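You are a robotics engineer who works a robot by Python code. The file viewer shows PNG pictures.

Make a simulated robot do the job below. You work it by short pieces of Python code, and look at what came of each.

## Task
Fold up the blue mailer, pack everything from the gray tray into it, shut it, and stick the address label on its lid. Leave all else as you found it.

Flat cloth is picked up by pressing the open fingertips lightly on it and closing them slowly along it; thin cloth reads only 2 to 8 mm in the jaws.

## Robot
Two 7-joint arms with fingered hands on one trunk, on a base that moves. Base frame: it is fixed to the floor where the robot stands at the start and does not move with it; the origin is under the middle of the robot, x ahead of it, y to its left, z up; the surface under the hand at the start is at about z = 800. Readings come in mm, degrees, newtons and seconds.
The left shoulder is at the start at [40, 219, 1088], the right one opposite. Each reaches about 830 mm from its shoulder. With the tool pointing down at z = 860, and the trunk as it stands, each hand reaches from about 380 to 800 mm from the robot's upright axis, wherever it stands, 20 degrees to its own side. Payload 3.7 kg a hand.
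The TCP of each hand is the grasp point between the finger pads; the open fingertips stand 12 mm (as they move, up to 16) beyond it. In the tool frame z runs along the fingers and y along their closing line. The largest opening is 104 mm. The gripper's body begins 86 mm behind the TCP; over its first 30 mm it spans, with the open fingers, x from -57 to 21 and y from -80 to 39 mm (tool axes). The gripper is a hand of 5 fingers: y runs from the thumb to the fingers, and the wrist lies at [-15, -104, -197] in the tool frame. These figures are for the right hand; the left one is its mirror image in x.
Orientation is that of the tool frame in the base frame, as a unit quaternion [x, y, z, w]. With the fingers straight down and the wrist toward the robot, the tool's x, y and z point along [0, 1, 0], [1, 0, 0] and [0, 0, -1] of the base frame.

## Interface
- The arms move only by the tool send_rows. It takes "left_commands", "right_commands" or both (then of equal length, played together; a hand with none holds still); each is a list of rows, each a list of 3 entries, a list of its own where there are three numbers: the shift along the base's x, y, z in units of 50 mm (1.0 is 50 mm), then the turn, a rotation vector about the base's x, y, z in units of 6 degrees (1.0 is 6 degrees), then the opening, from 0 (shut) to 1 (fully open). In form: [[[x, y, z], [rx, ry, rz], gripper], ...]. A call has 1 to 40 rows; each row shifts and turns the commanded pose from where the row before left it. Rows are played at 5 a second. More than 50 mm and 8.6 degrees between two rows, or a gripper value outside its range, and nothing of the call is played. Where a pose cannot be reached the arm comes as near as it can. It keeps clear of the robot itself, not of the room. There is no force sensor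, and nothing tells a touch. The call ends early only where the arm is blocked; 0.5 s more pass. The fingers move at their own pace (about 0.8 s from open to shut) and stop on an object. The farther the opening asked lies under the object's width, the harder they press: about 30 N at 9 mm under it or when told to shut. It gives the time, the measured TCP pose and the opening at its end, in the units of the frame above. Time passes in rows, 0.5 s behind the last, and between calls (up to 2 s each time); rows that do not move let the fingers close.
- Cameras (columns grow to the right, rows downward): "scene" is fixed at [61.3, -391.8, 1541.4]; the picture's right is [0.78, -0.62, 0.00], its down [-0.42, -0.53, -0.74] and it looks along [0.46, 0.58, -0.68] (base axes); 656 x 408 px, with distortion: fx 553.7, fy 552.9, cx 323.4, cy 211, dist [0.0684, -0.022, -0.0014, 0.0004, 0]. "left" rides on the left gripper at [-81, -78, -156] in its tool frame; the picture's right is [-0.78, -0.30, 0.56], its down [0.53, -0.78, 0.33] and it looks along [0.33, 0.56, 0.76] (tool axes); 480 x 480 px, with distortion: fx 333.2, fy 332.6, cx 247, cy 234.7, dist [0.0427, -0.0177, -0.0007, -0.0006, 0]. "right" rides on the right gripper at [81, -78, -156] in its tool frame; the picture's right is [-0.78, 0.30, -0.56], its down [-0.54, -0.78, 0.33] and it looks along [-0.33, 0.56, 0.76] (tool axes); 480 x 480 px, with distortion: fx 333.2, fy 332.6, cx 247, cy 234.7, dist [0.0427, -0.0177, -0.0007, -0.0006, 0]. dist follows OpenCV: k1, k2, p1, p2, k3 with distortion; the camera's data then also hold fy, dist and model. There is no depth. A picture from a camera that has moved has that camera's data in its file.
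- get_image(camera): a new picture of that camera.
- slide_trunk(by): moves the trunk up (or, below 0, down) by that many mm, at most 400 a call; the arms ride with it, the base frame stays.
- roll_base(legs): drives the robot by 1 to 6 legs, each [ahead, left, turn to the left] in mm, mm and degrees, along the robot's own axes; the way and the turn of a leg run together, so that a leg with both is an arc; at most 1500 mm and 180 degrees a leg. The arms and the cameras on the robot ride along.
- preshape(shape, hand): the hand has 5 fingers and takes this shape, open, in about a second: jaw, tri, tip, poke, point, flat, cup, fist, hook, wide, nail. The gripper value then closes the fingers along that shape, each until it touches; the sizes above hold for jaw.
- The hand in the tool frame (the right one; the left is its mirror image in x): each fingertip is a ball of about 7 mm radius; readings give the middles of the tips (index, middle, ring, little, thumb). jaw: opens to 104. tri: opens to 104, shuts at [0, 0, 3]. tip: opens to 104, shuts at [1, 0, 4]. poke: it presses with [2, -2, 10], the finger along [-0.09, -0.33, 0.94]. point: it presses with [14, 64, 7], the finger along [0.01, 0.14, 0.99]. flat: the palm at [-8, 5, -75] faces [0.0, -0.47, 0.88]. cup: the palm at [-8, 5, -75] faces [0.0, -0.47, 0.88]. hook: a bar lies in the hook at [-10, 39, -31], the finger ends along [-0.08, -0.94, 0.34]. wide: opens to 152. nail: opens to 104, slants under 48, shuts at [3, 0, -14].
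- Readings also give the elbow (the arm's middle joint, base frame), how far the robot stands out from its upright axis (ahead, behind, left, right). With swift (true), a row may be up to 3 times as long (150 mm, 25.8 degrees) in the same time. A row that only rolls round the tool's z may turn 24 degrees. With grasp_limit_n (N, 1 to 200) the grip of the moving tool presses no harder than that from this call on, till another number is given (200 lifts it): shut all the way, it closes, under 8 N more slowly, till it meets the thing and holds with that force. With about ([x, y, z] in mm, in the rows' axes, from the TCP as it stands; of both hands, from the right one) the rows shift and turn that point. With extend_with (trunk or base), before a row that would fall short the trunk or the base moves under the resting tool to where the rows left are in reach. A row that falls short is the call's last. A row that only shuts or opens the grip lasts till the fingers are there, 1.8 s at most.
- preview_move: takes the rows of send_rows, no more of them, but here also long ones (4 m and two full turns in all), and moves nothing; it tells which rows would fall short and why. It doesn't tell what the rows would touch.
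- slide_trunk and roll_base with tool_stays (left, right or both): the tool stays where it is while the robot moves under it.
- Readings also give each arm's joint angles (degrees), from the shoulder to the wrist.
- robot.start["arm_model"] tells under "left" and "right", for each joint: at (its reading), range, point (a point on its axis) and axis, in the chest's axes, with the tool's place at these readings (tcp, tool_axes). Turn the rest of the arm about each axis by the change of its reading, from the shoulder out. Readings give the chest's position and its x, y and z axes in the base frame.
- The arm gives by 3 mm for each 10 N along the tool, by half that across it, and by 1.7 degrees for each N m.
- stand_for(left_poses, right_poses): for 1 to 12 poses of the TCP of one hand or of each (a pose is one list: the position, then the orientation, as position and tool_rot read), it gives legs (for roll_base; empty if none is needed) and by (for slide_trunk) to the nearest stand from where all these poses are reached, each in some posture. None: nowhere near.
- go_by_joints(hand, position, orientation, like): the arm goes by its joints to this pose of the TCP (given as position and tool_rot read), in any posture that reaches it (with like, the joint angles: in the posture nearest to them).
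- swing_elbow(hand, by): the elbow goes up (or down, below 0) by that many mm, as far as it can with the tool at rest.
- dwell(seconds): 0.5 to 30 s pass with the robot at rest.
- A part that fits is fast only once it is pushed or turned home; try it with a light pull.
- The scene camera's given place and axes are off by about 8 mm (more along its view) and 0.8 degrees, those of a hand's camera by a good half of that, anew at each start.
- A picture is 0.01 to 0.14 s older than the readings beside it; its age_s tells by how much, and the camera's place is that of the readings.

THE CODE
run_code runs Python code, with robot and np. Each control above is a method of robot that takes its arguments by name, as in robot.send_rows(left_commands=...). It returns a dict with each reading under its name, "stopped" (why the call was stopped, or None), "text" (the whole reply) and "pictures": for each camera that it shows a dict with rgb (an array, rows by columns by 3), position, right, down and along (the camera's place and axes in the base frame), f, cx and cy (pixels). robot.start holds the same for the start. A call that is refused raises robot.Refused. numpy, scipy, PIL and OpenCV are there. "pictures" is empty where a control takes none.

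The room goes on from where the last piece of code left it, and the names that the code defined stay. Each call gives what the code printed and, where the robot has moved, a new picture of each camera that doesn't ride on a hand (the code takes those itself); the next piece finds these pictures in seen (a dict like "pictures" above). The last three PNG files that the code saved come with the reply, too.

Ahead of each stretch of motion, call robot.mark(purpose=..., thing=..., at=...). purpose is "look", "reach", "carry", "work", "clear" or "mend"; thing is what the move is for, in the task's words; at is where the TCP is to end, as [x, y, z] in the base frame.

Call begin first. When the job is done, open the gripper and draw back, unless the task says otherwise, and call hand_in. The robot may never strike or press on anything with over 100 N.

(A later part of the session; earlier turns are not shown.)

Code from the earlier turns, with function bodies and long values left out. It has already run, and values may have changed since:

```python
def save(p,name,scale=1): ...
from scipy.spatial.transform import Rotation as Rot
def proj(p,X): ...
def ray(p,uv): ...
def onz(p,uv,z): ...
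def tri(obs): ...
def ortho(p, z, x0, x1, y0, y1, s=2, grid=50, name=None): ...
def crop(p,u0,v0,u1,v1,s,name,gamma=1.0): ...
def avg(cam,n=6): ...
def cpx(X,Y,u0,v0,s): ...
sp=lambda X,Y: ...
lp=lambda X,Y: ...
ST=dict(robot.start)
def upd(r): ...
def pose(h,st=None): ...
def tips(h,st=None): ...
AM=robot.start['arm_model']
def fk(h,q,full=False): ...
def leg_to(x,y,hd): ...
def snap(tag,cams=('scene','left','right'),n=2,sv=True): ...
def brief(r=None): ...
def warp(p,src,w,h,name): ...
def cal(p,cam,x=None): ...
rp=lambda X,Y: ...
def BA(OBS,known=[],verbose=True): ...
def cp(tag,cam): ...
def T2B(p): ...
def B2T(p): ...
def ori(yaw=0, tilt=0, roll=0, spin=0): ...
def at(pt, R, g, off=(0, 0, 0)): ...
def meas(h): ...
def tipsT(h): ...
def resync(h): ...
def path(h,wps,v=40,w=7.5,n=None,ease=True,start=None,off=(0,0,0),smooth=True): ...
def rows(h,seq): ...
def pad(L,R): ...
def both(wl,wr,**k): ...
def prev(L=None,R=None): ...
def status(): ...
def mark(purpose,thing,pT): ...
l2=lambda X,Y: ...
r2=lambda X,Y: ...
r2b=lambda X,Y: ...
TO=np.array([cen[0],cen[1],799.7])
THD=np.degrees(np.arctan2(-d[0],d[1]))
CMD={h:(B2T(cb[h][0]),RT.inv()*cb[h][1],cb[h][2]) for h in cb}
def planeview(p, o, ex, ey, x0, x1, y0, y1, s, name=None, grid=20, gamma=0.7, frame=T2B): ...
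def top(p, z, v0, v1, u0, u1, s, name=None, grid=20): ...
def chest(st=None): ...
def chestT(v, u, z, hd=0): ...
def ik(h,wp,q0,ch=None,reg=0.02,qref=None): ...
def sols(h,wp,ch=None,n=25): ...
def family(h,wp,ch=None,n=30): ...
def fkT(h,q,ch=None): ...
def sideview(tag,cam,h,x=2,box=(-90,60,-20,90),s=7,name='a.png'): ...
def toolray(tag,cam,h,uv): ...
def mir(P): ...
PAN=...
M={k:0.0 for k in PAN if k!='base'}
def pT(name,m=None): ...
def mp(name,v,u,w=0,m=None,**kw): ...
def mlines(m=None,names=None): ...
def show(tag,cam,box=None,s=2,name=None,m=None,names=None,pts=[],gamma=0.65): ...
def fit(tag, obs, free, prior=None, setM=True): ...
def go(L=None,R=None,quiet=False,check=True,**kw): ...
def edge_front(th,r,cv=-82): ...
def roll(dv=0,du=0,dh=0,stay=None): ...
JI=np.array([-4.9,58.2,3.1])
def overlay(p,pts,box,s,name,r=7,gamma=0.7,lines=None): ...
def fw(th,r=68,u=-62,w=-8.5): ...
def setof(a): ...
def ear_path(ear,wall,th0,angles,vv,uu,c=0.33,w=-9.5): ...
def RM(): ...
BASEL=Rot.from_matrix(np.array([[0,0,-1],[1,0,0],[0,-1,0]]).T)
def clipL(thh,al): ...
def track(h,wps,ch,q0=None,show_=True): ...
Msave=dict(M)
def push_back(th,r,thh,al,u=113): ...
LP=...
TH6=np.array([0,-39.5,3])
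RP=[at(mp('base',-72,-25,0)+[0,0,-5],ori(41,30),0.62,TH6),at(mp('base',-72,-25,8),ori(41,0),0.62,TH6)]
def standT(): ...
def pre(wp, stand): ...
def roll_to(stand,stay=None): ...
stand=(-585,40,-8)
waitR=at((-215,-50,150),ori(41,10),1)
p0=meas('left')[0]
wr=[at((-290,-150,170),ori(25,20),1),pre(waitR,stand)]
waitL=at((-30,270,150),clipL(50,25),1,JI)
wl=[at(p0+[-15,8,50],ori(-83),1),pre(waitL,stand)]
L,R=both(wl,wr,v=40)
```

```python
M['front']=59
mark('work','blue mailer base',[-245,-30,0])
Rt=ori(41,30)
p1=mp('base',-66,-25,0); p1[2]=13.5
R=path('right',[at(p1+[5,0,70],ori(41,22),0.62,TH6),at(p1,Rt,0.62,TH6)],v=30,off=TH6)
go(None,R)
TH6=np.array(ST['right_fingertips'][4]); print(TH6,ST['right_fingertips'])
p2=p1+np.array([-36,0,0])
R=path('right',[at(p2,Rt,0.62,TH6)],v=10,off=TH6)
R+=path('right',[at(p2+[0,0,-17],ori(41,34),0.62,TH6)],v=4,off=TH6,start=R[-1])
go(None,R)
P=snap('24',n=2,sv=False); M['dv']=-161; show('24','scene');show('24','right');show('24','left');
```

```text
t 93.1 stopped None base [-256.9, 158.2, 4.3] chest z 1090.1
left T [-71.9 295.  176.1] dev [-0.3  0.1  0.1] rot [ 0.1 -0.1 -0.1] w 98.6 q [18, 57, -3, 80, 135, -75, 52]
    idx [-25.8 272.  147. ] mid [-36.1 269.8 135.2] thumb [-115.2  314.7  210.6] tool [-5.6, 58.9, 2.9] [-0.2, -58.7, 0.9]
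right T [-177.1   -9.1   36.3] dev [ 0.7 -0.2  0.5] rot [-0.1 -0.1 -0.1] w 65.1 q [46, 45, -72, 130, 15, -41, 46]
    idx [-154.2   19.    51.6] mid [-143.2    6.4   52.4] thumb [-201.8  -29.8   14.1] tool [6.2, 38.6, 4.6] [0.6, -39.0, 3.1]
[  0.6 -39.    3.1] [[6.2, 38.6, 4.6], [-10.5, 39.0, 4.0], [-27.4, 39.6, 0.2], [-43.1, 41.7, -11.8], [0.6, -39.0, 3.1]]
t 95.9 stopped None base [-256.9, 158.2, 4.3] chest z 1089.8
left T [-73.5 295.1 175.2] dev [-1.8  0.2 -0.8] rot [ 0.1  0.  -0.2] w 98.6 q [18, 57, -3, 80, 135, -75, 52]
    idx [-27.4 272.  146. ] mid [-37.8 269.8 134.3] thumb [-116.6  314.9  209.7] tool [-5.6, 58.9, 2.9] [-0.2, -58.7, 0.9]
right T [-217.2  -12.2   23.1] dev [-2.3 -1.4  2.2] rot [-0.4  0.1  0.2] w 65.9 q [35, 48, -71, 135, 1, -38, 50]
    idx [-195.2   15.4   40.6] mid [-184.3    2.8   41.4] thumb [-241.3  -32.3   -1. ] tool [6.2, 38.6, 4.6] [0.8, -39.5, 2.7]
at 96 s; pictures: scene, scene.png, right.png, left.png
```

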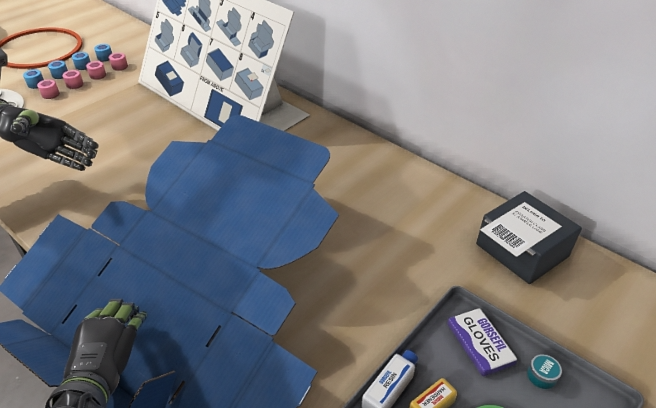

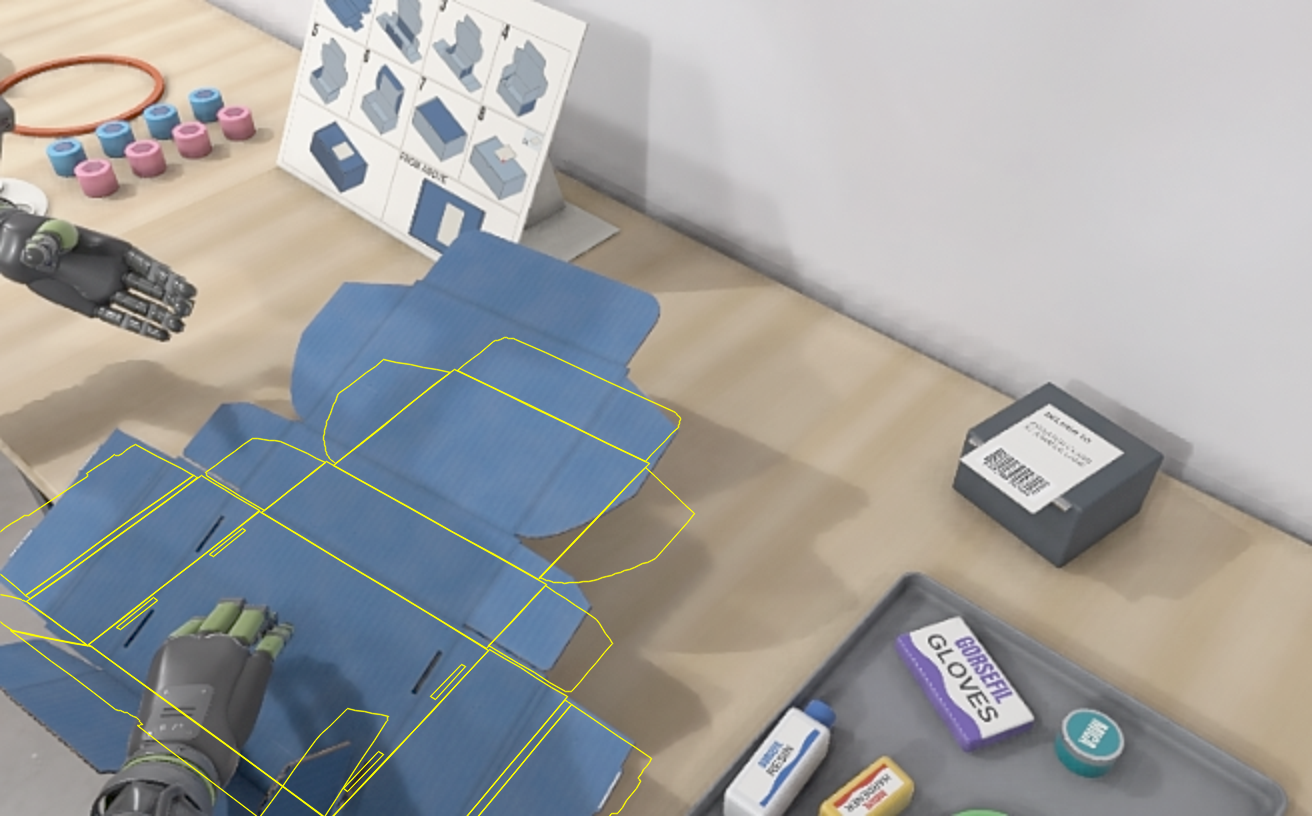

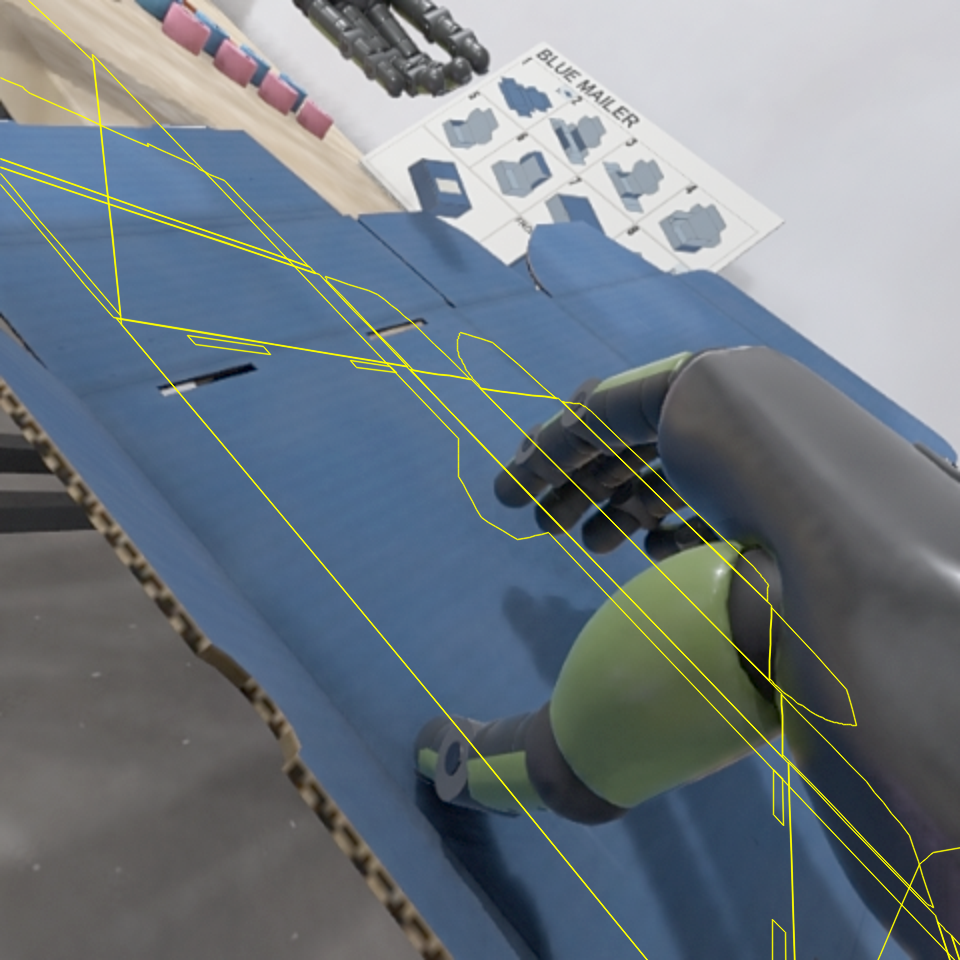

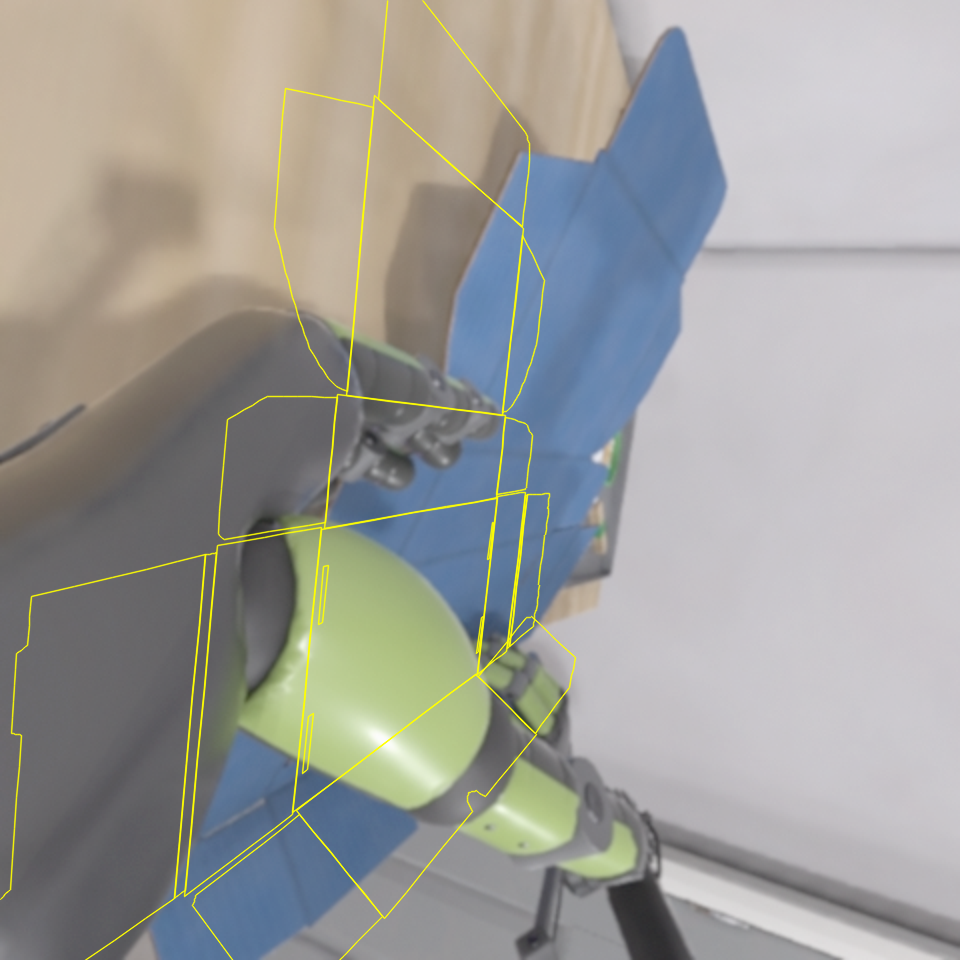

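```python
M['tilt']=18.
EDP=np.array([-206.,0,0]); EDA=np.array([0.054,1,0])/np.hypot(0.054,1)
def pT(name,m=None):
    m=m or M; par,hp,ax,_=PAN[name]
    if par is None:
        R=Rot.from_euler('z',m['yaw'],degrees=True).as_matrix(); t=np.array([m['dv'],m['du'],0.])
        Rt_=Rot.from_rotvec(-np.radians(m.get('tilt',0))*EDA).as_matrix()
        return Rt_@R,EDP+Rt_@(t-EDP)
    R,t=pT(par,m); Ri=Rot.from_rotvec(np.radians(m[name])*np.array([*ax,0.])).as_matrix(); p=np.array([*hp,1.])
    return R@Ri,t+R@(p-Ri@p)
fit('24',[('scene','flR',301.5,-190,lp(677,424)),('scene','flL',301.5,190,lp(343,283)),('scene','iR',79.6,-293,lp(631,743)),('scene','iL',79.6,293,lp(117,428)),('scene','eBR',146,-210,lp(591,607)),('scene','base',63,-126,lp(441,650)),('scene','base',28,126,lp(197,553)),('scene','base',-63,126,lp(124,647)),('left','flL',301.5,190,lp(519,152)),('left','lid',331,120.5,lp(602,150)),('right','base',-63,126,lp(160,391)),('right','base',87.5,130,lp(455,306))],['dv','du','yaw','tilt','back','lid'])
show('24','scene');show('24','left');
print(mp('lid',255,113),mp('lid',200,113),mp('flL',240,190),mp('eBL',146,210))
```

```text
{'dv': -169.5, 'du': -4.7, 'yaw': 5.0, 'tilt': 24.9, 'back': -4.2, 'lid': 1.6} res [1.5 1.1 1.3 0.6 0.8 0.5 0.6 0.6 0.7 1.9 0.8 1.3]
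[ 52.76538552 131.39918704 106.73067361] [  2.01395867 126.36117044  86.14157306] [ 33.17331726 206.6734275   96.53559715] [-55.23265029 217.98499946  60.59886249]
at 96 s; pictures: scene.png, left.png
```

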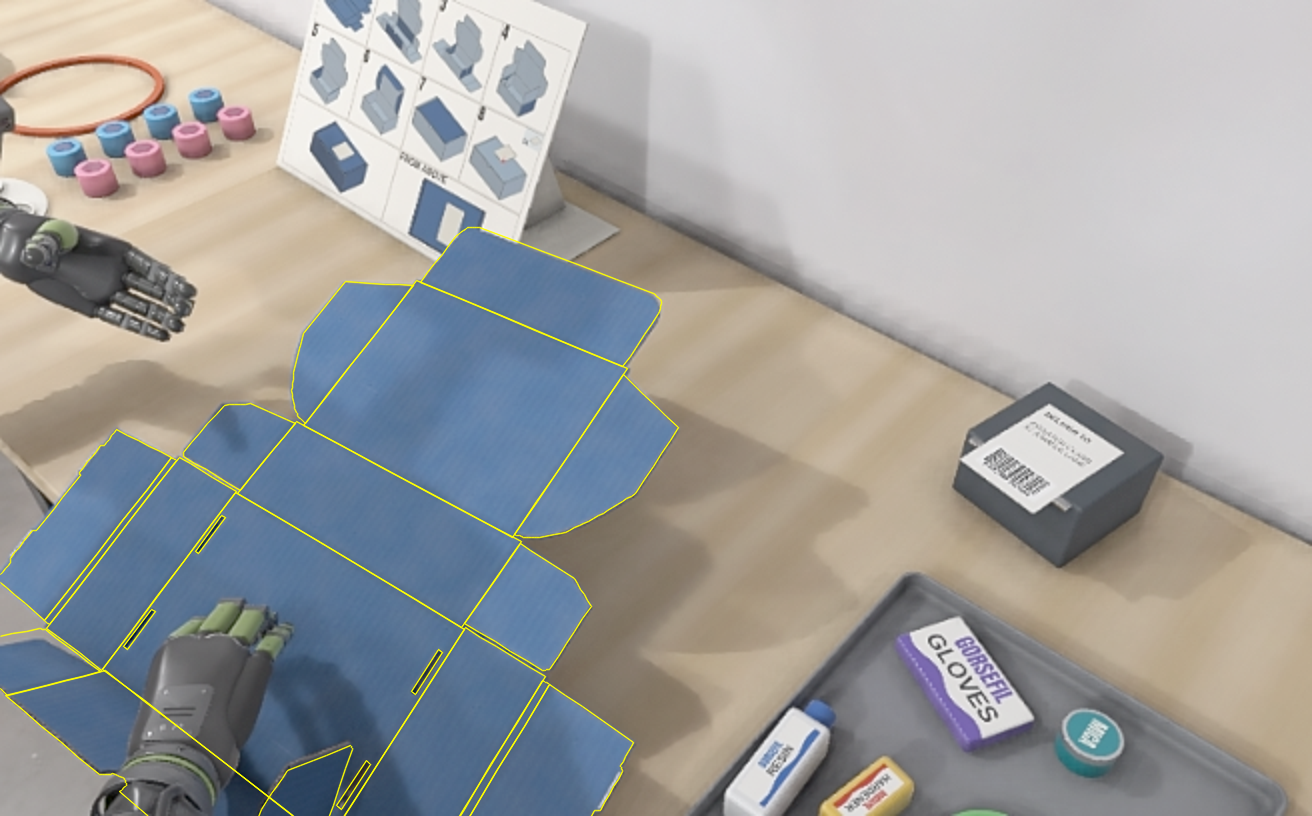

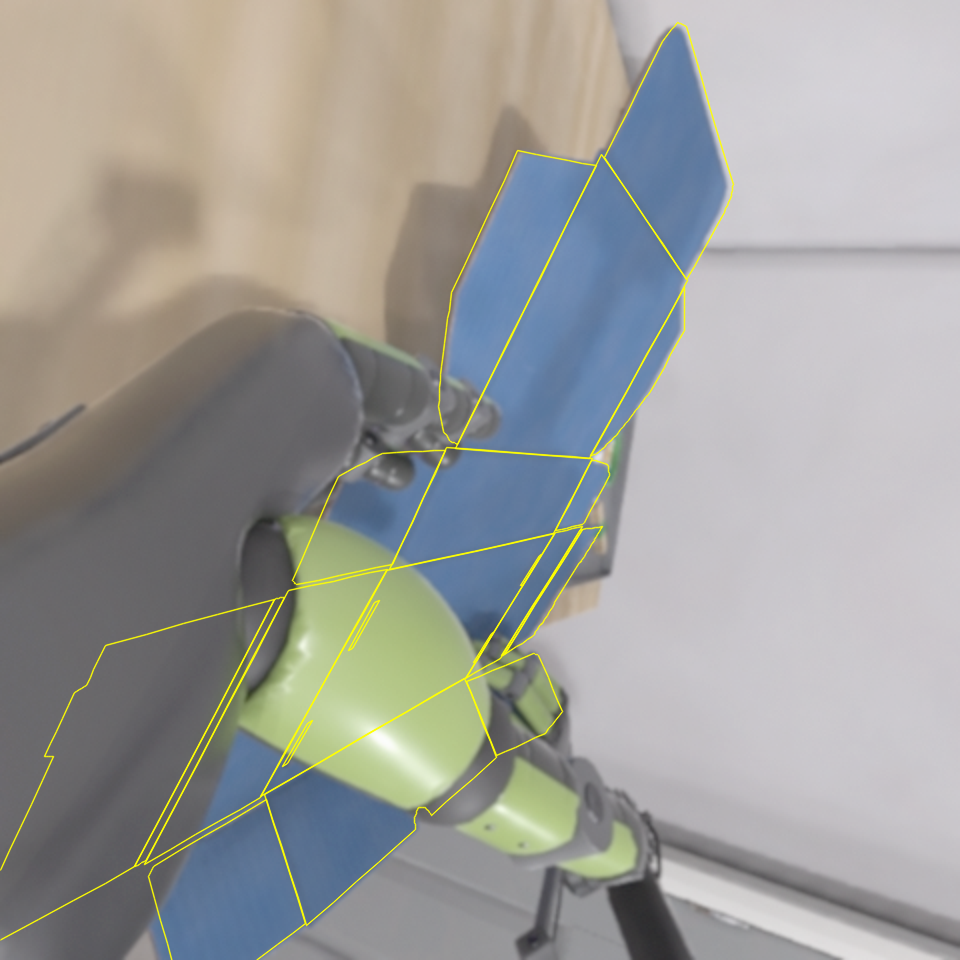

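```python
Rb,tb=pT('base'); thb=Rb.T@(tipsT('right')[4]-tb); print('thumb in blank',thb)
resync('left')
mark('reach','blue mailer back wall',[60,140,120])
def lidpt(r,u,w): return mp('lid',85.5+r,u,w)
Rl=clipL(35,28)
L=path('left',[at(lidpt(170,255,-8)+[0,0,14],Rl,1,JI),at(lidpt(170,215,-16),Rl,1,JI),at(lidpt(170,114,-13),Rl,1,JI)],v=28,off=JI)
go(L,None); print(ST['left_elbow'])
P=snap('25',n=2,sv=False); show('25','scene');show('25','left');
```

```text
thumb in blank [-71.33294696 -21.57556481  13.17359852]
t 98.4 stopped None base [-256.9, 158.2, 4.3] chest z 1090.1
left T [ 24.1 159.8 134.4] dev [1.2 0.7 1.5] rot [-0.2 -0.  -0.1] w 98.6 q [42, 36, -23, 61, 123, -73, 63]
    idx [ 60.3 132.5  96.3] mid [ 47.1 130.2  87.7] thumb [ -7.9 184.1 177.2] tool [-5.6, 58.9, 2.9] [-0.2, -58.7, 0.9]
right T [-217.1  -12.    22.9] dev [-2.1 -1.2  2. ] rot [-0.2  0.4  0.3] w 65.2 q [35, 48, -71, 135, 1, -38, 51]
    idx [-195.1   15.5   40.5] mid [-184.1    3.    41.1] thumb [-240.4  -32.1   -2.4] tool [6.2, 38.6, 4.6] [0.2, -39.6, 4.0]
[-56.5, 571.8, 908.2]
at 98 s; pictures: scene, scene.png, left.png
```

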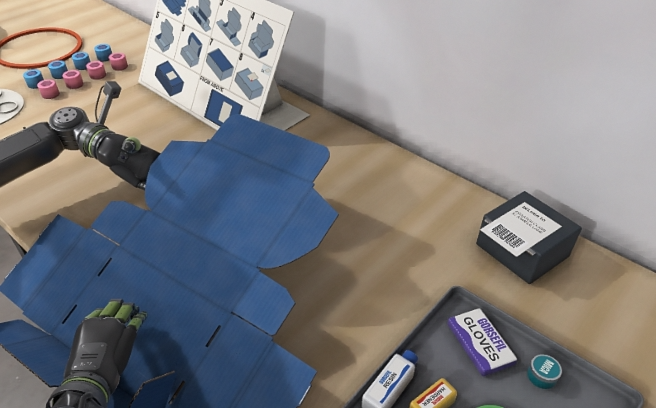

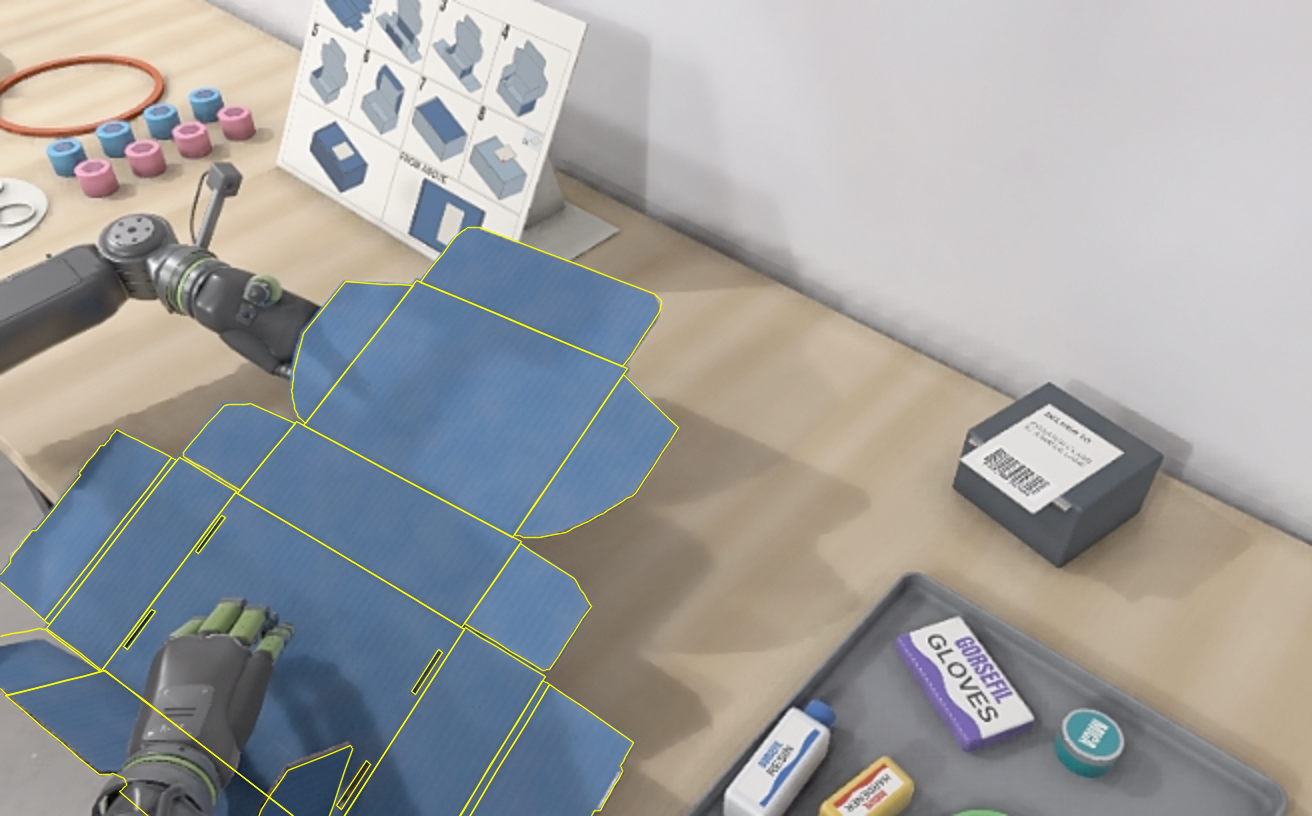

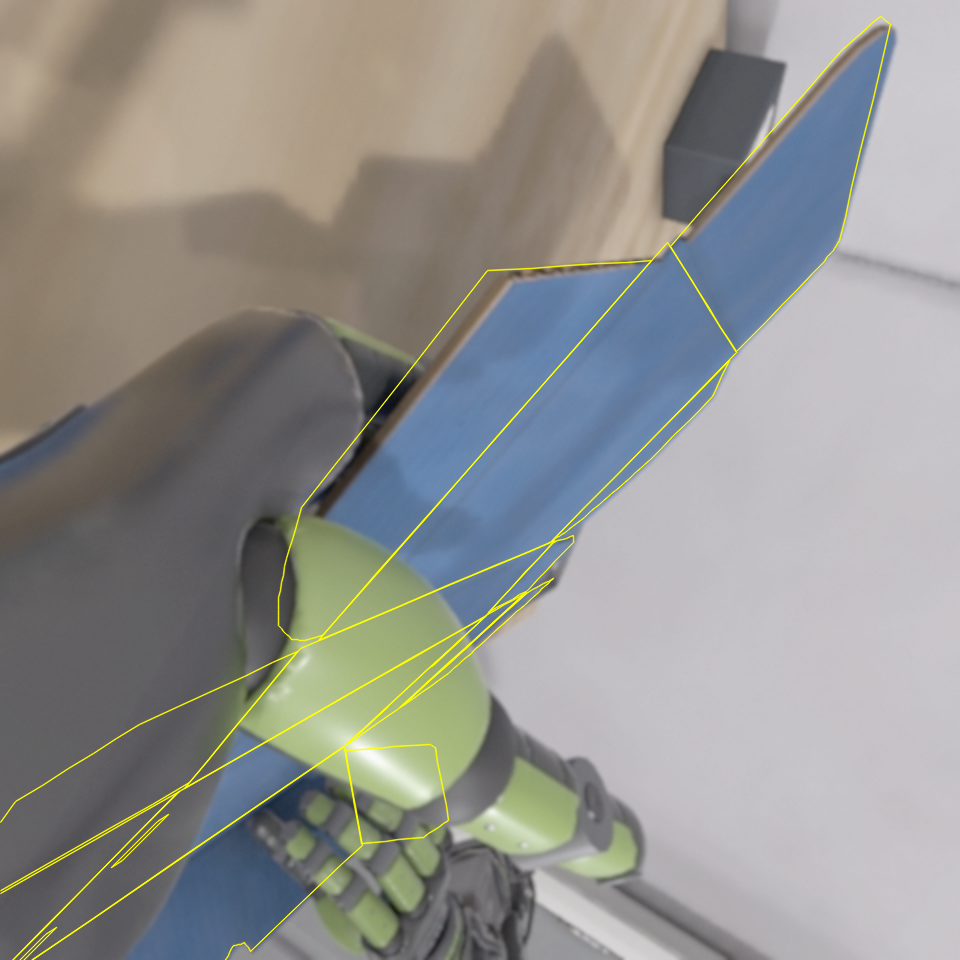

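```python
TH8=np.array([0.3,-48.5,2.9])
mark('work','blue mailer back wall',[-200,-10,8])
def rock(tau,z,til):
    Rr_=Rot.from_rotvec(-np.radians(tau)*EDA)
    return at(mp('base',-72,-22,z-1,tilt=tau),Rr_*ori(30,til),0.8,TH8)
seq=[rock(25,11.5,3),rock(23,11,1),rock(19,10,0),rock(14,8.5,-1),rock(9,7,-1.5),rock(4,5.5,-2),rock(0,5,-2.5)]
R=path('right',[seq[0]],v=8,w=4,ease=False)+seq[1:]
go(None,R)
P=snap('26',n=2,sv=False); M.update(tilt=0,back=36,lid=0); show('26','scene');show('26','left');show('26','right');
```

```text
t 101.3 stopped None base [-256.9, 158.2, 4.3] chest z 1090.4
left T [ 23.9 160.4 134.2] dev [1.  1.2 1.3] rot [-0.1 -0.1 -0.1] w 96.2 q [42, 36, -23, 61, 123, -73, 63]
    idx [ 61.6 133.6  96.9] mid [ 46.9 131.4  85.6] thumb [ -8.1 184.6 177. ] tool [-7.3, 58.9, 2.5] [-0.2, -58.7, 0.9]
right T [-195.2   -8.7   15.2] dev [1.8 0.2 9.4] rot [ 0.8 -1.6 -0.1] w 82.6 q [49, 25, -63, 124, 36, -87, 40]
    idx [-156.2   21.1   11.1] mid [-148.4    6.2   12.1] thumb [-238.8  -33.2   13. ] tool [6.4, 48.7, 3.5] [0.5, -50.0, 2.8]
at 102 s; pictures: scene, scene.png, left.png, right.png
```

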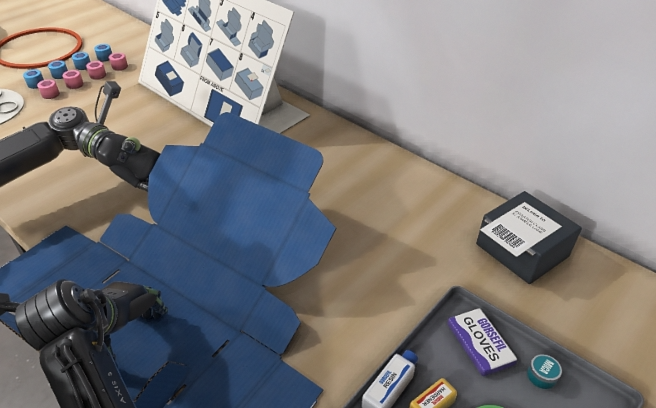

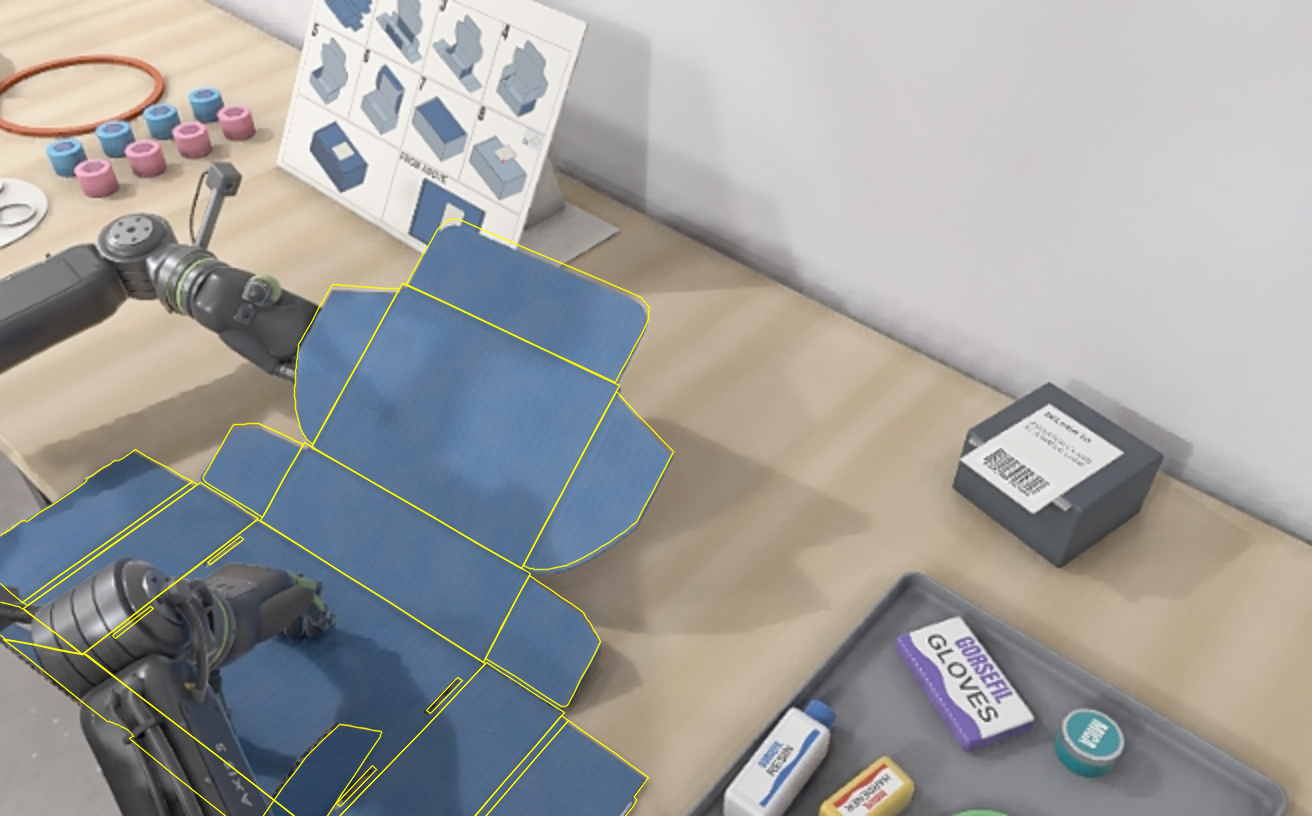

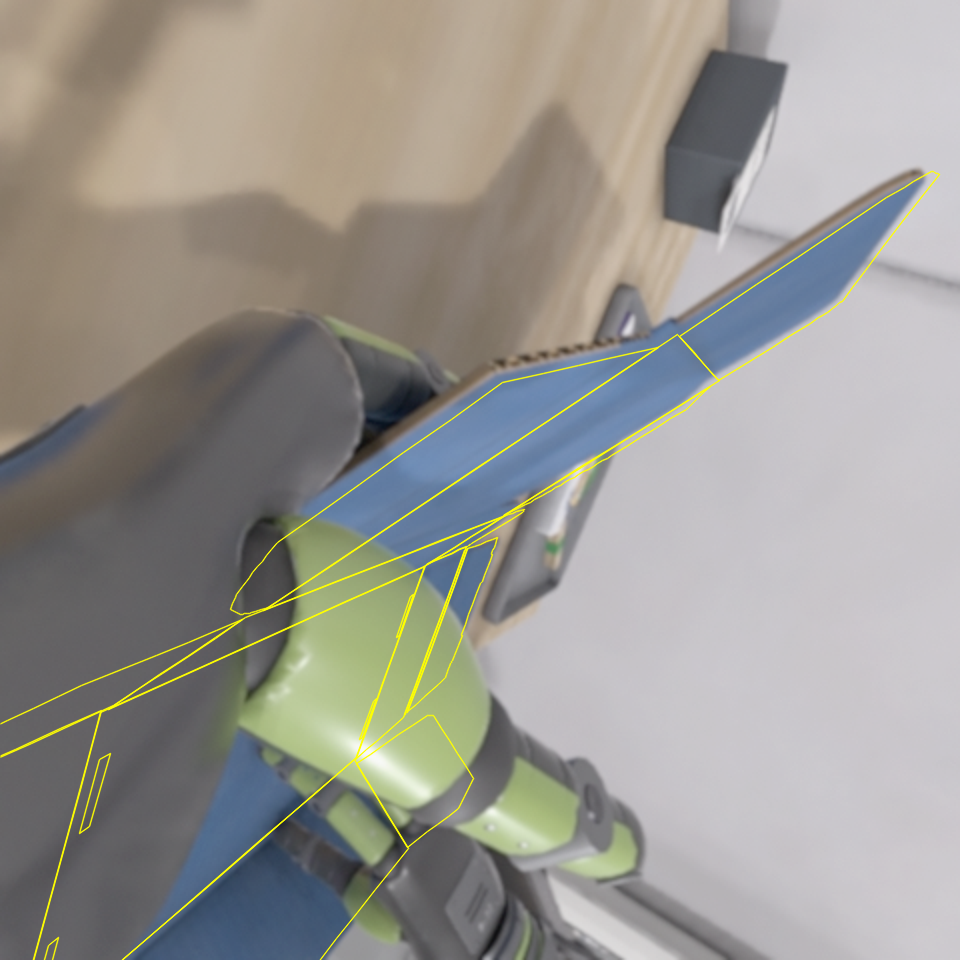

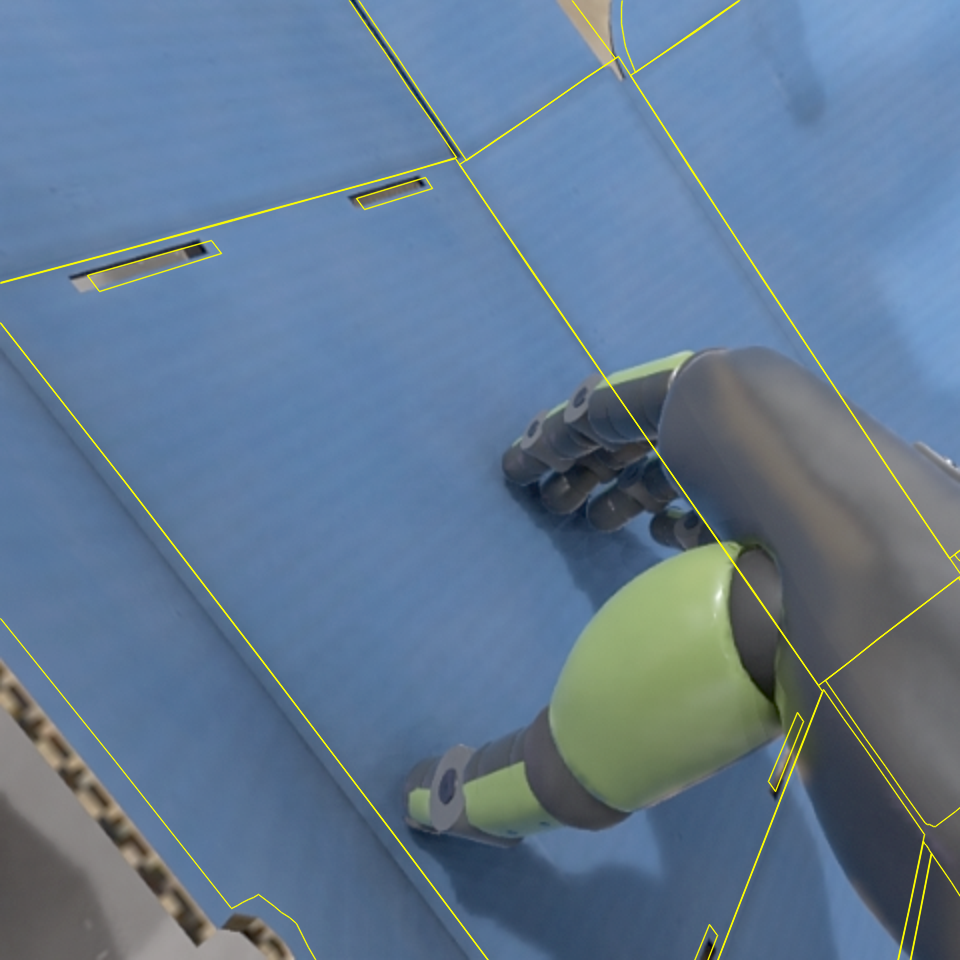

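```python
fit('26',[('scene','flR',301.5,-190,lp(672,455)),('scene','flL',301.5,190,lp(331,289)),('scene','iR',79.6,-293,lp(645,780)),('scene','iL',79.6,293,lp(134,451)),('scene','eBR',146,-210,lp(599,643)),('right','base',-63,126,lp(74,284)),('right','base',28,126,lp(354,203)),('right','lid',166,122,lp(622,79)),('left','flL',301.5,190,lp(497,364))],['dv','du','yaw','back','lid'])
JR=np.array([27.3,60.0,-0.3])
def push_back(th,r,thh,al,u=117): return at(mp('back',85.5+r,u,-8.5,back=th),clipL(thh,al),1,JR)
mark('work','blue mailer back wall',[-130,160,110])
wl=[push_back(45,130,42,30),push_back(58,116,52,33),push_back(72,104,64,35),push_back(86,99,77,35),push_back(98,98,88,35),push_back(110,98,97,35)]
L=path('left',wl,v=16,w=6,off=JR)
c=CMD['right']; R=[(c[0]+[0,0,1.0],c[1],c[2])]
go(L,R); print(ST['left_elbow'])
P=snap('27',n=2,sv=False); M.update(back=110); show('27','scene');show('27','left');show('27','right');
```

```text
{'dv': -172.5, 'du': -3.8, 'yaw': 4.5, 'back': 31.3, 'lid': 5.2} res [1.1 2.  1.5 1.1 1.7 4.3 0.2 2.4 4.5]
t 105.5 stopped None base [-256.9, 158.2, 4.3] chest z 1090.5
left T [-176.5  147.5  119.1] dev [ 0. -0.  2.] rot [-0.2  0.1  0.2] w 95.5 q [5, 37, 0, 103, 123, -68, 10]
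    idx [-138.5  118.1  130.3] mid [-126.3  114.6  113.9] thumb [-227.4  176.3  113.4] tool [-6.8, 48.6, 5.6] [-0.2, -58.7, 0.9]
right T [-196.5   -9.3   14.9] dev [ 0.6 -0.5  8.1] rot [ 0.6 -1.4 -0. ] w 83.6 q [49, 25, -63, 124, 36, -87, 40]
    idx [-157.5   20.5   10.6] mid [-148.5    5.6   10. ] thumb [-240.1  -33.9   12.9] tool [6.4, 48.7, 3.5] [0.5, -50.0, 2.8]
[-203.9, 572.3, 840.3]
at 106 s; pictures: scene, scene.png, left.png, right.png
```

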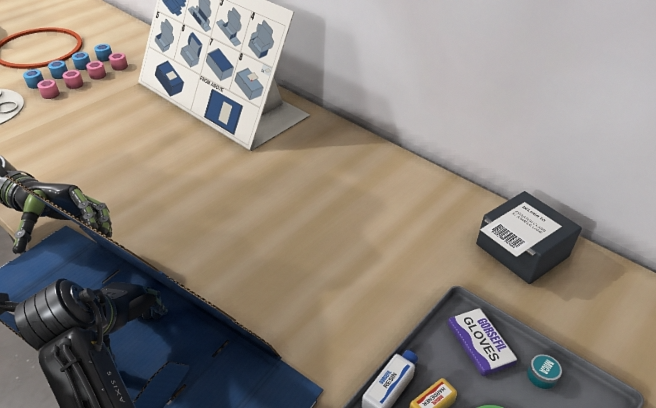

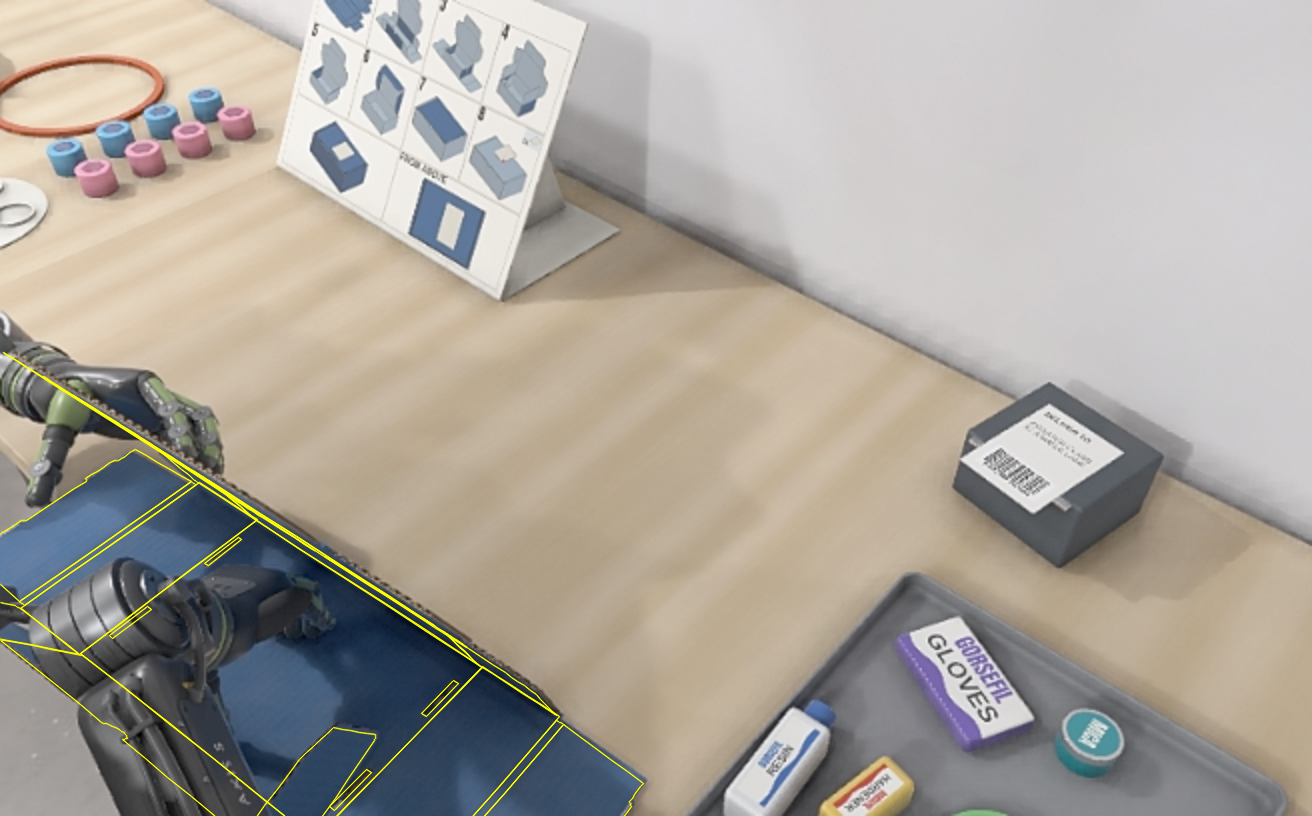

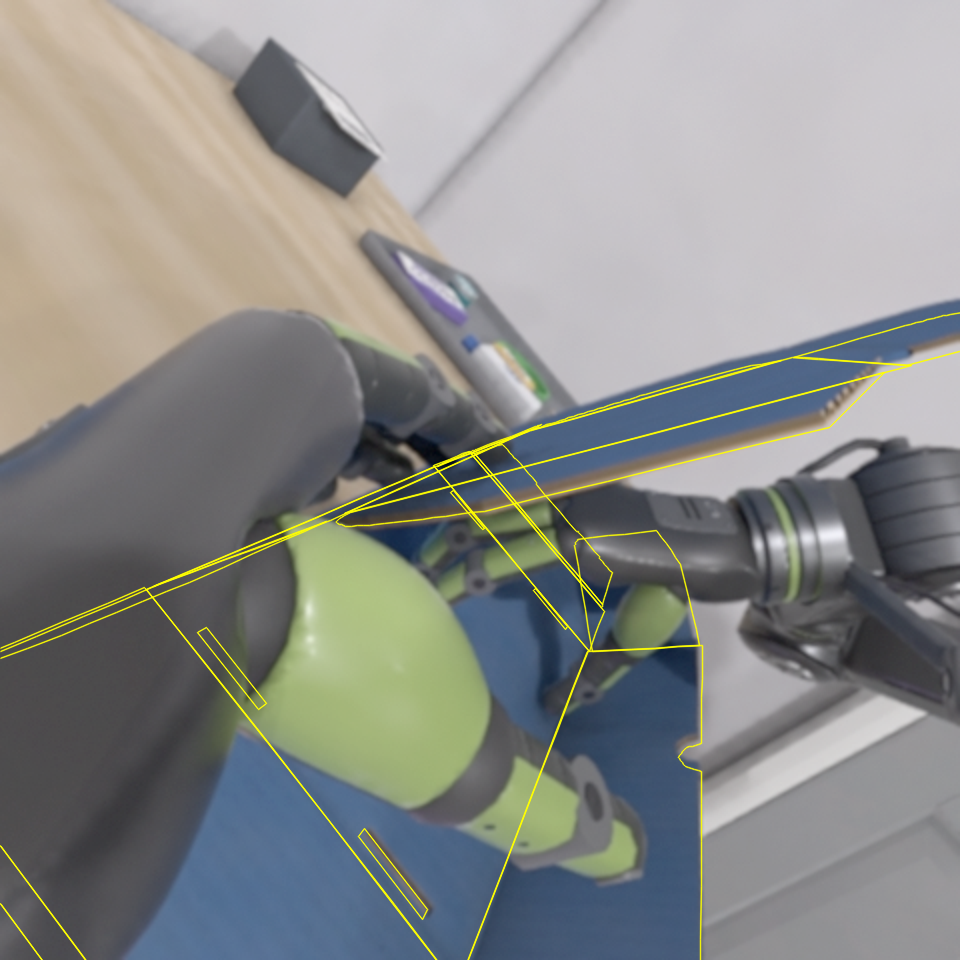

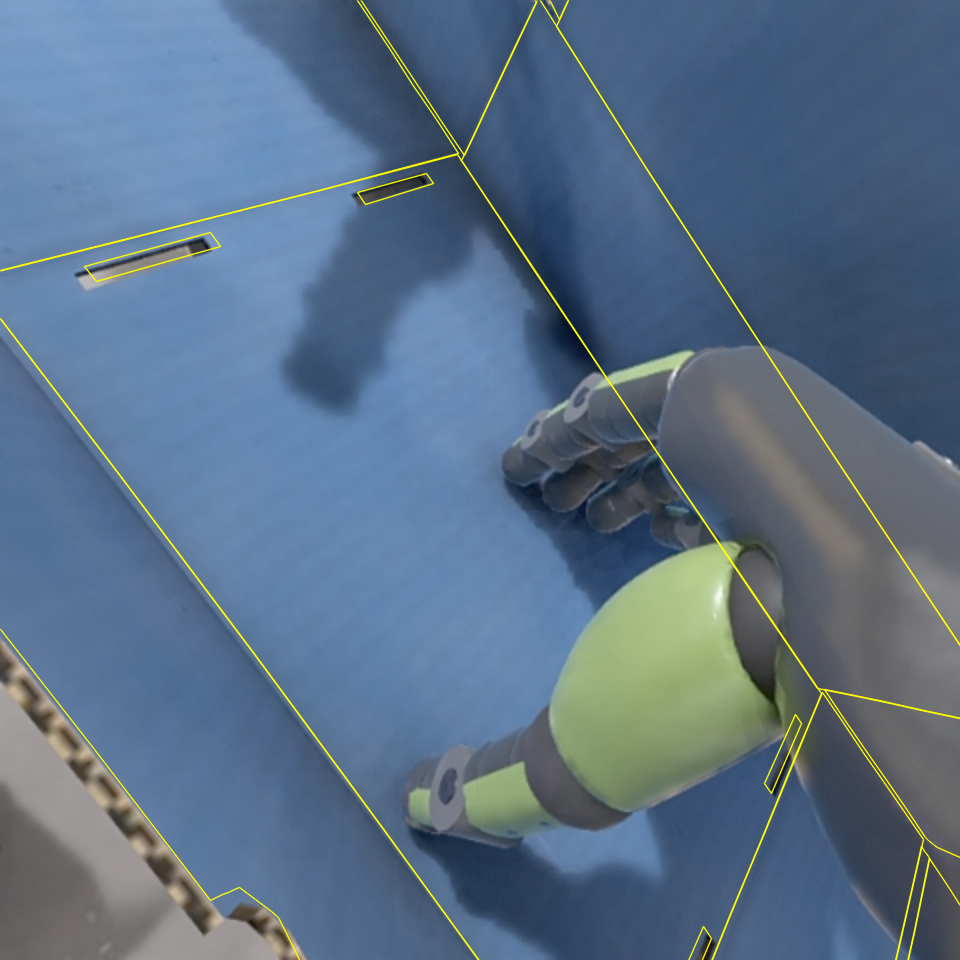

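```python
L=path('left',[push_back(117,98,103,35),push_back(123,98,107,35)],v=8,w=4,off=JR)
go(L,None)
P=snap('28',n=2,sv=False); M.update(back=122,lid=3); show('28','scene');show('28','left');show('28','right');
```

```text
t 109.9 stopped None base [-256.9, 158.2, 4.3] chest z 1090.5
left T [-198.8  146.3  101.2] dev [1.3 0.6 1.7] rot [ 0.1 -0.1  0.2] w 95.5 q [0, 35, 3, 106, 121, -69, -1]
    idx [-163.2  116.6  118.4] mid [-148.3  113.4  104.4] thumb [-247.8  175.3   87.1] tool [-6.8, 48.6, 5.6] [-0.2, -58.7, 0.9]
right T [-196.6   -9.2   15.3] dev [ 0.5 -0.3  8.5] rot [ 0.7 -1.5 -0. ] w 84.1 q [49, 25, -63, 124, 36, -87, 40]
    idx [-157.6   20.6   11.1] mid [-148.6    5.7   10.5] thumb [-240.1  -33.8   13.2] tool [6.4, 48.7, 3.5] [0.5, -50.0, 2.8]
at 111 s; pictures: scene, scene.png, left.png, right.png
```

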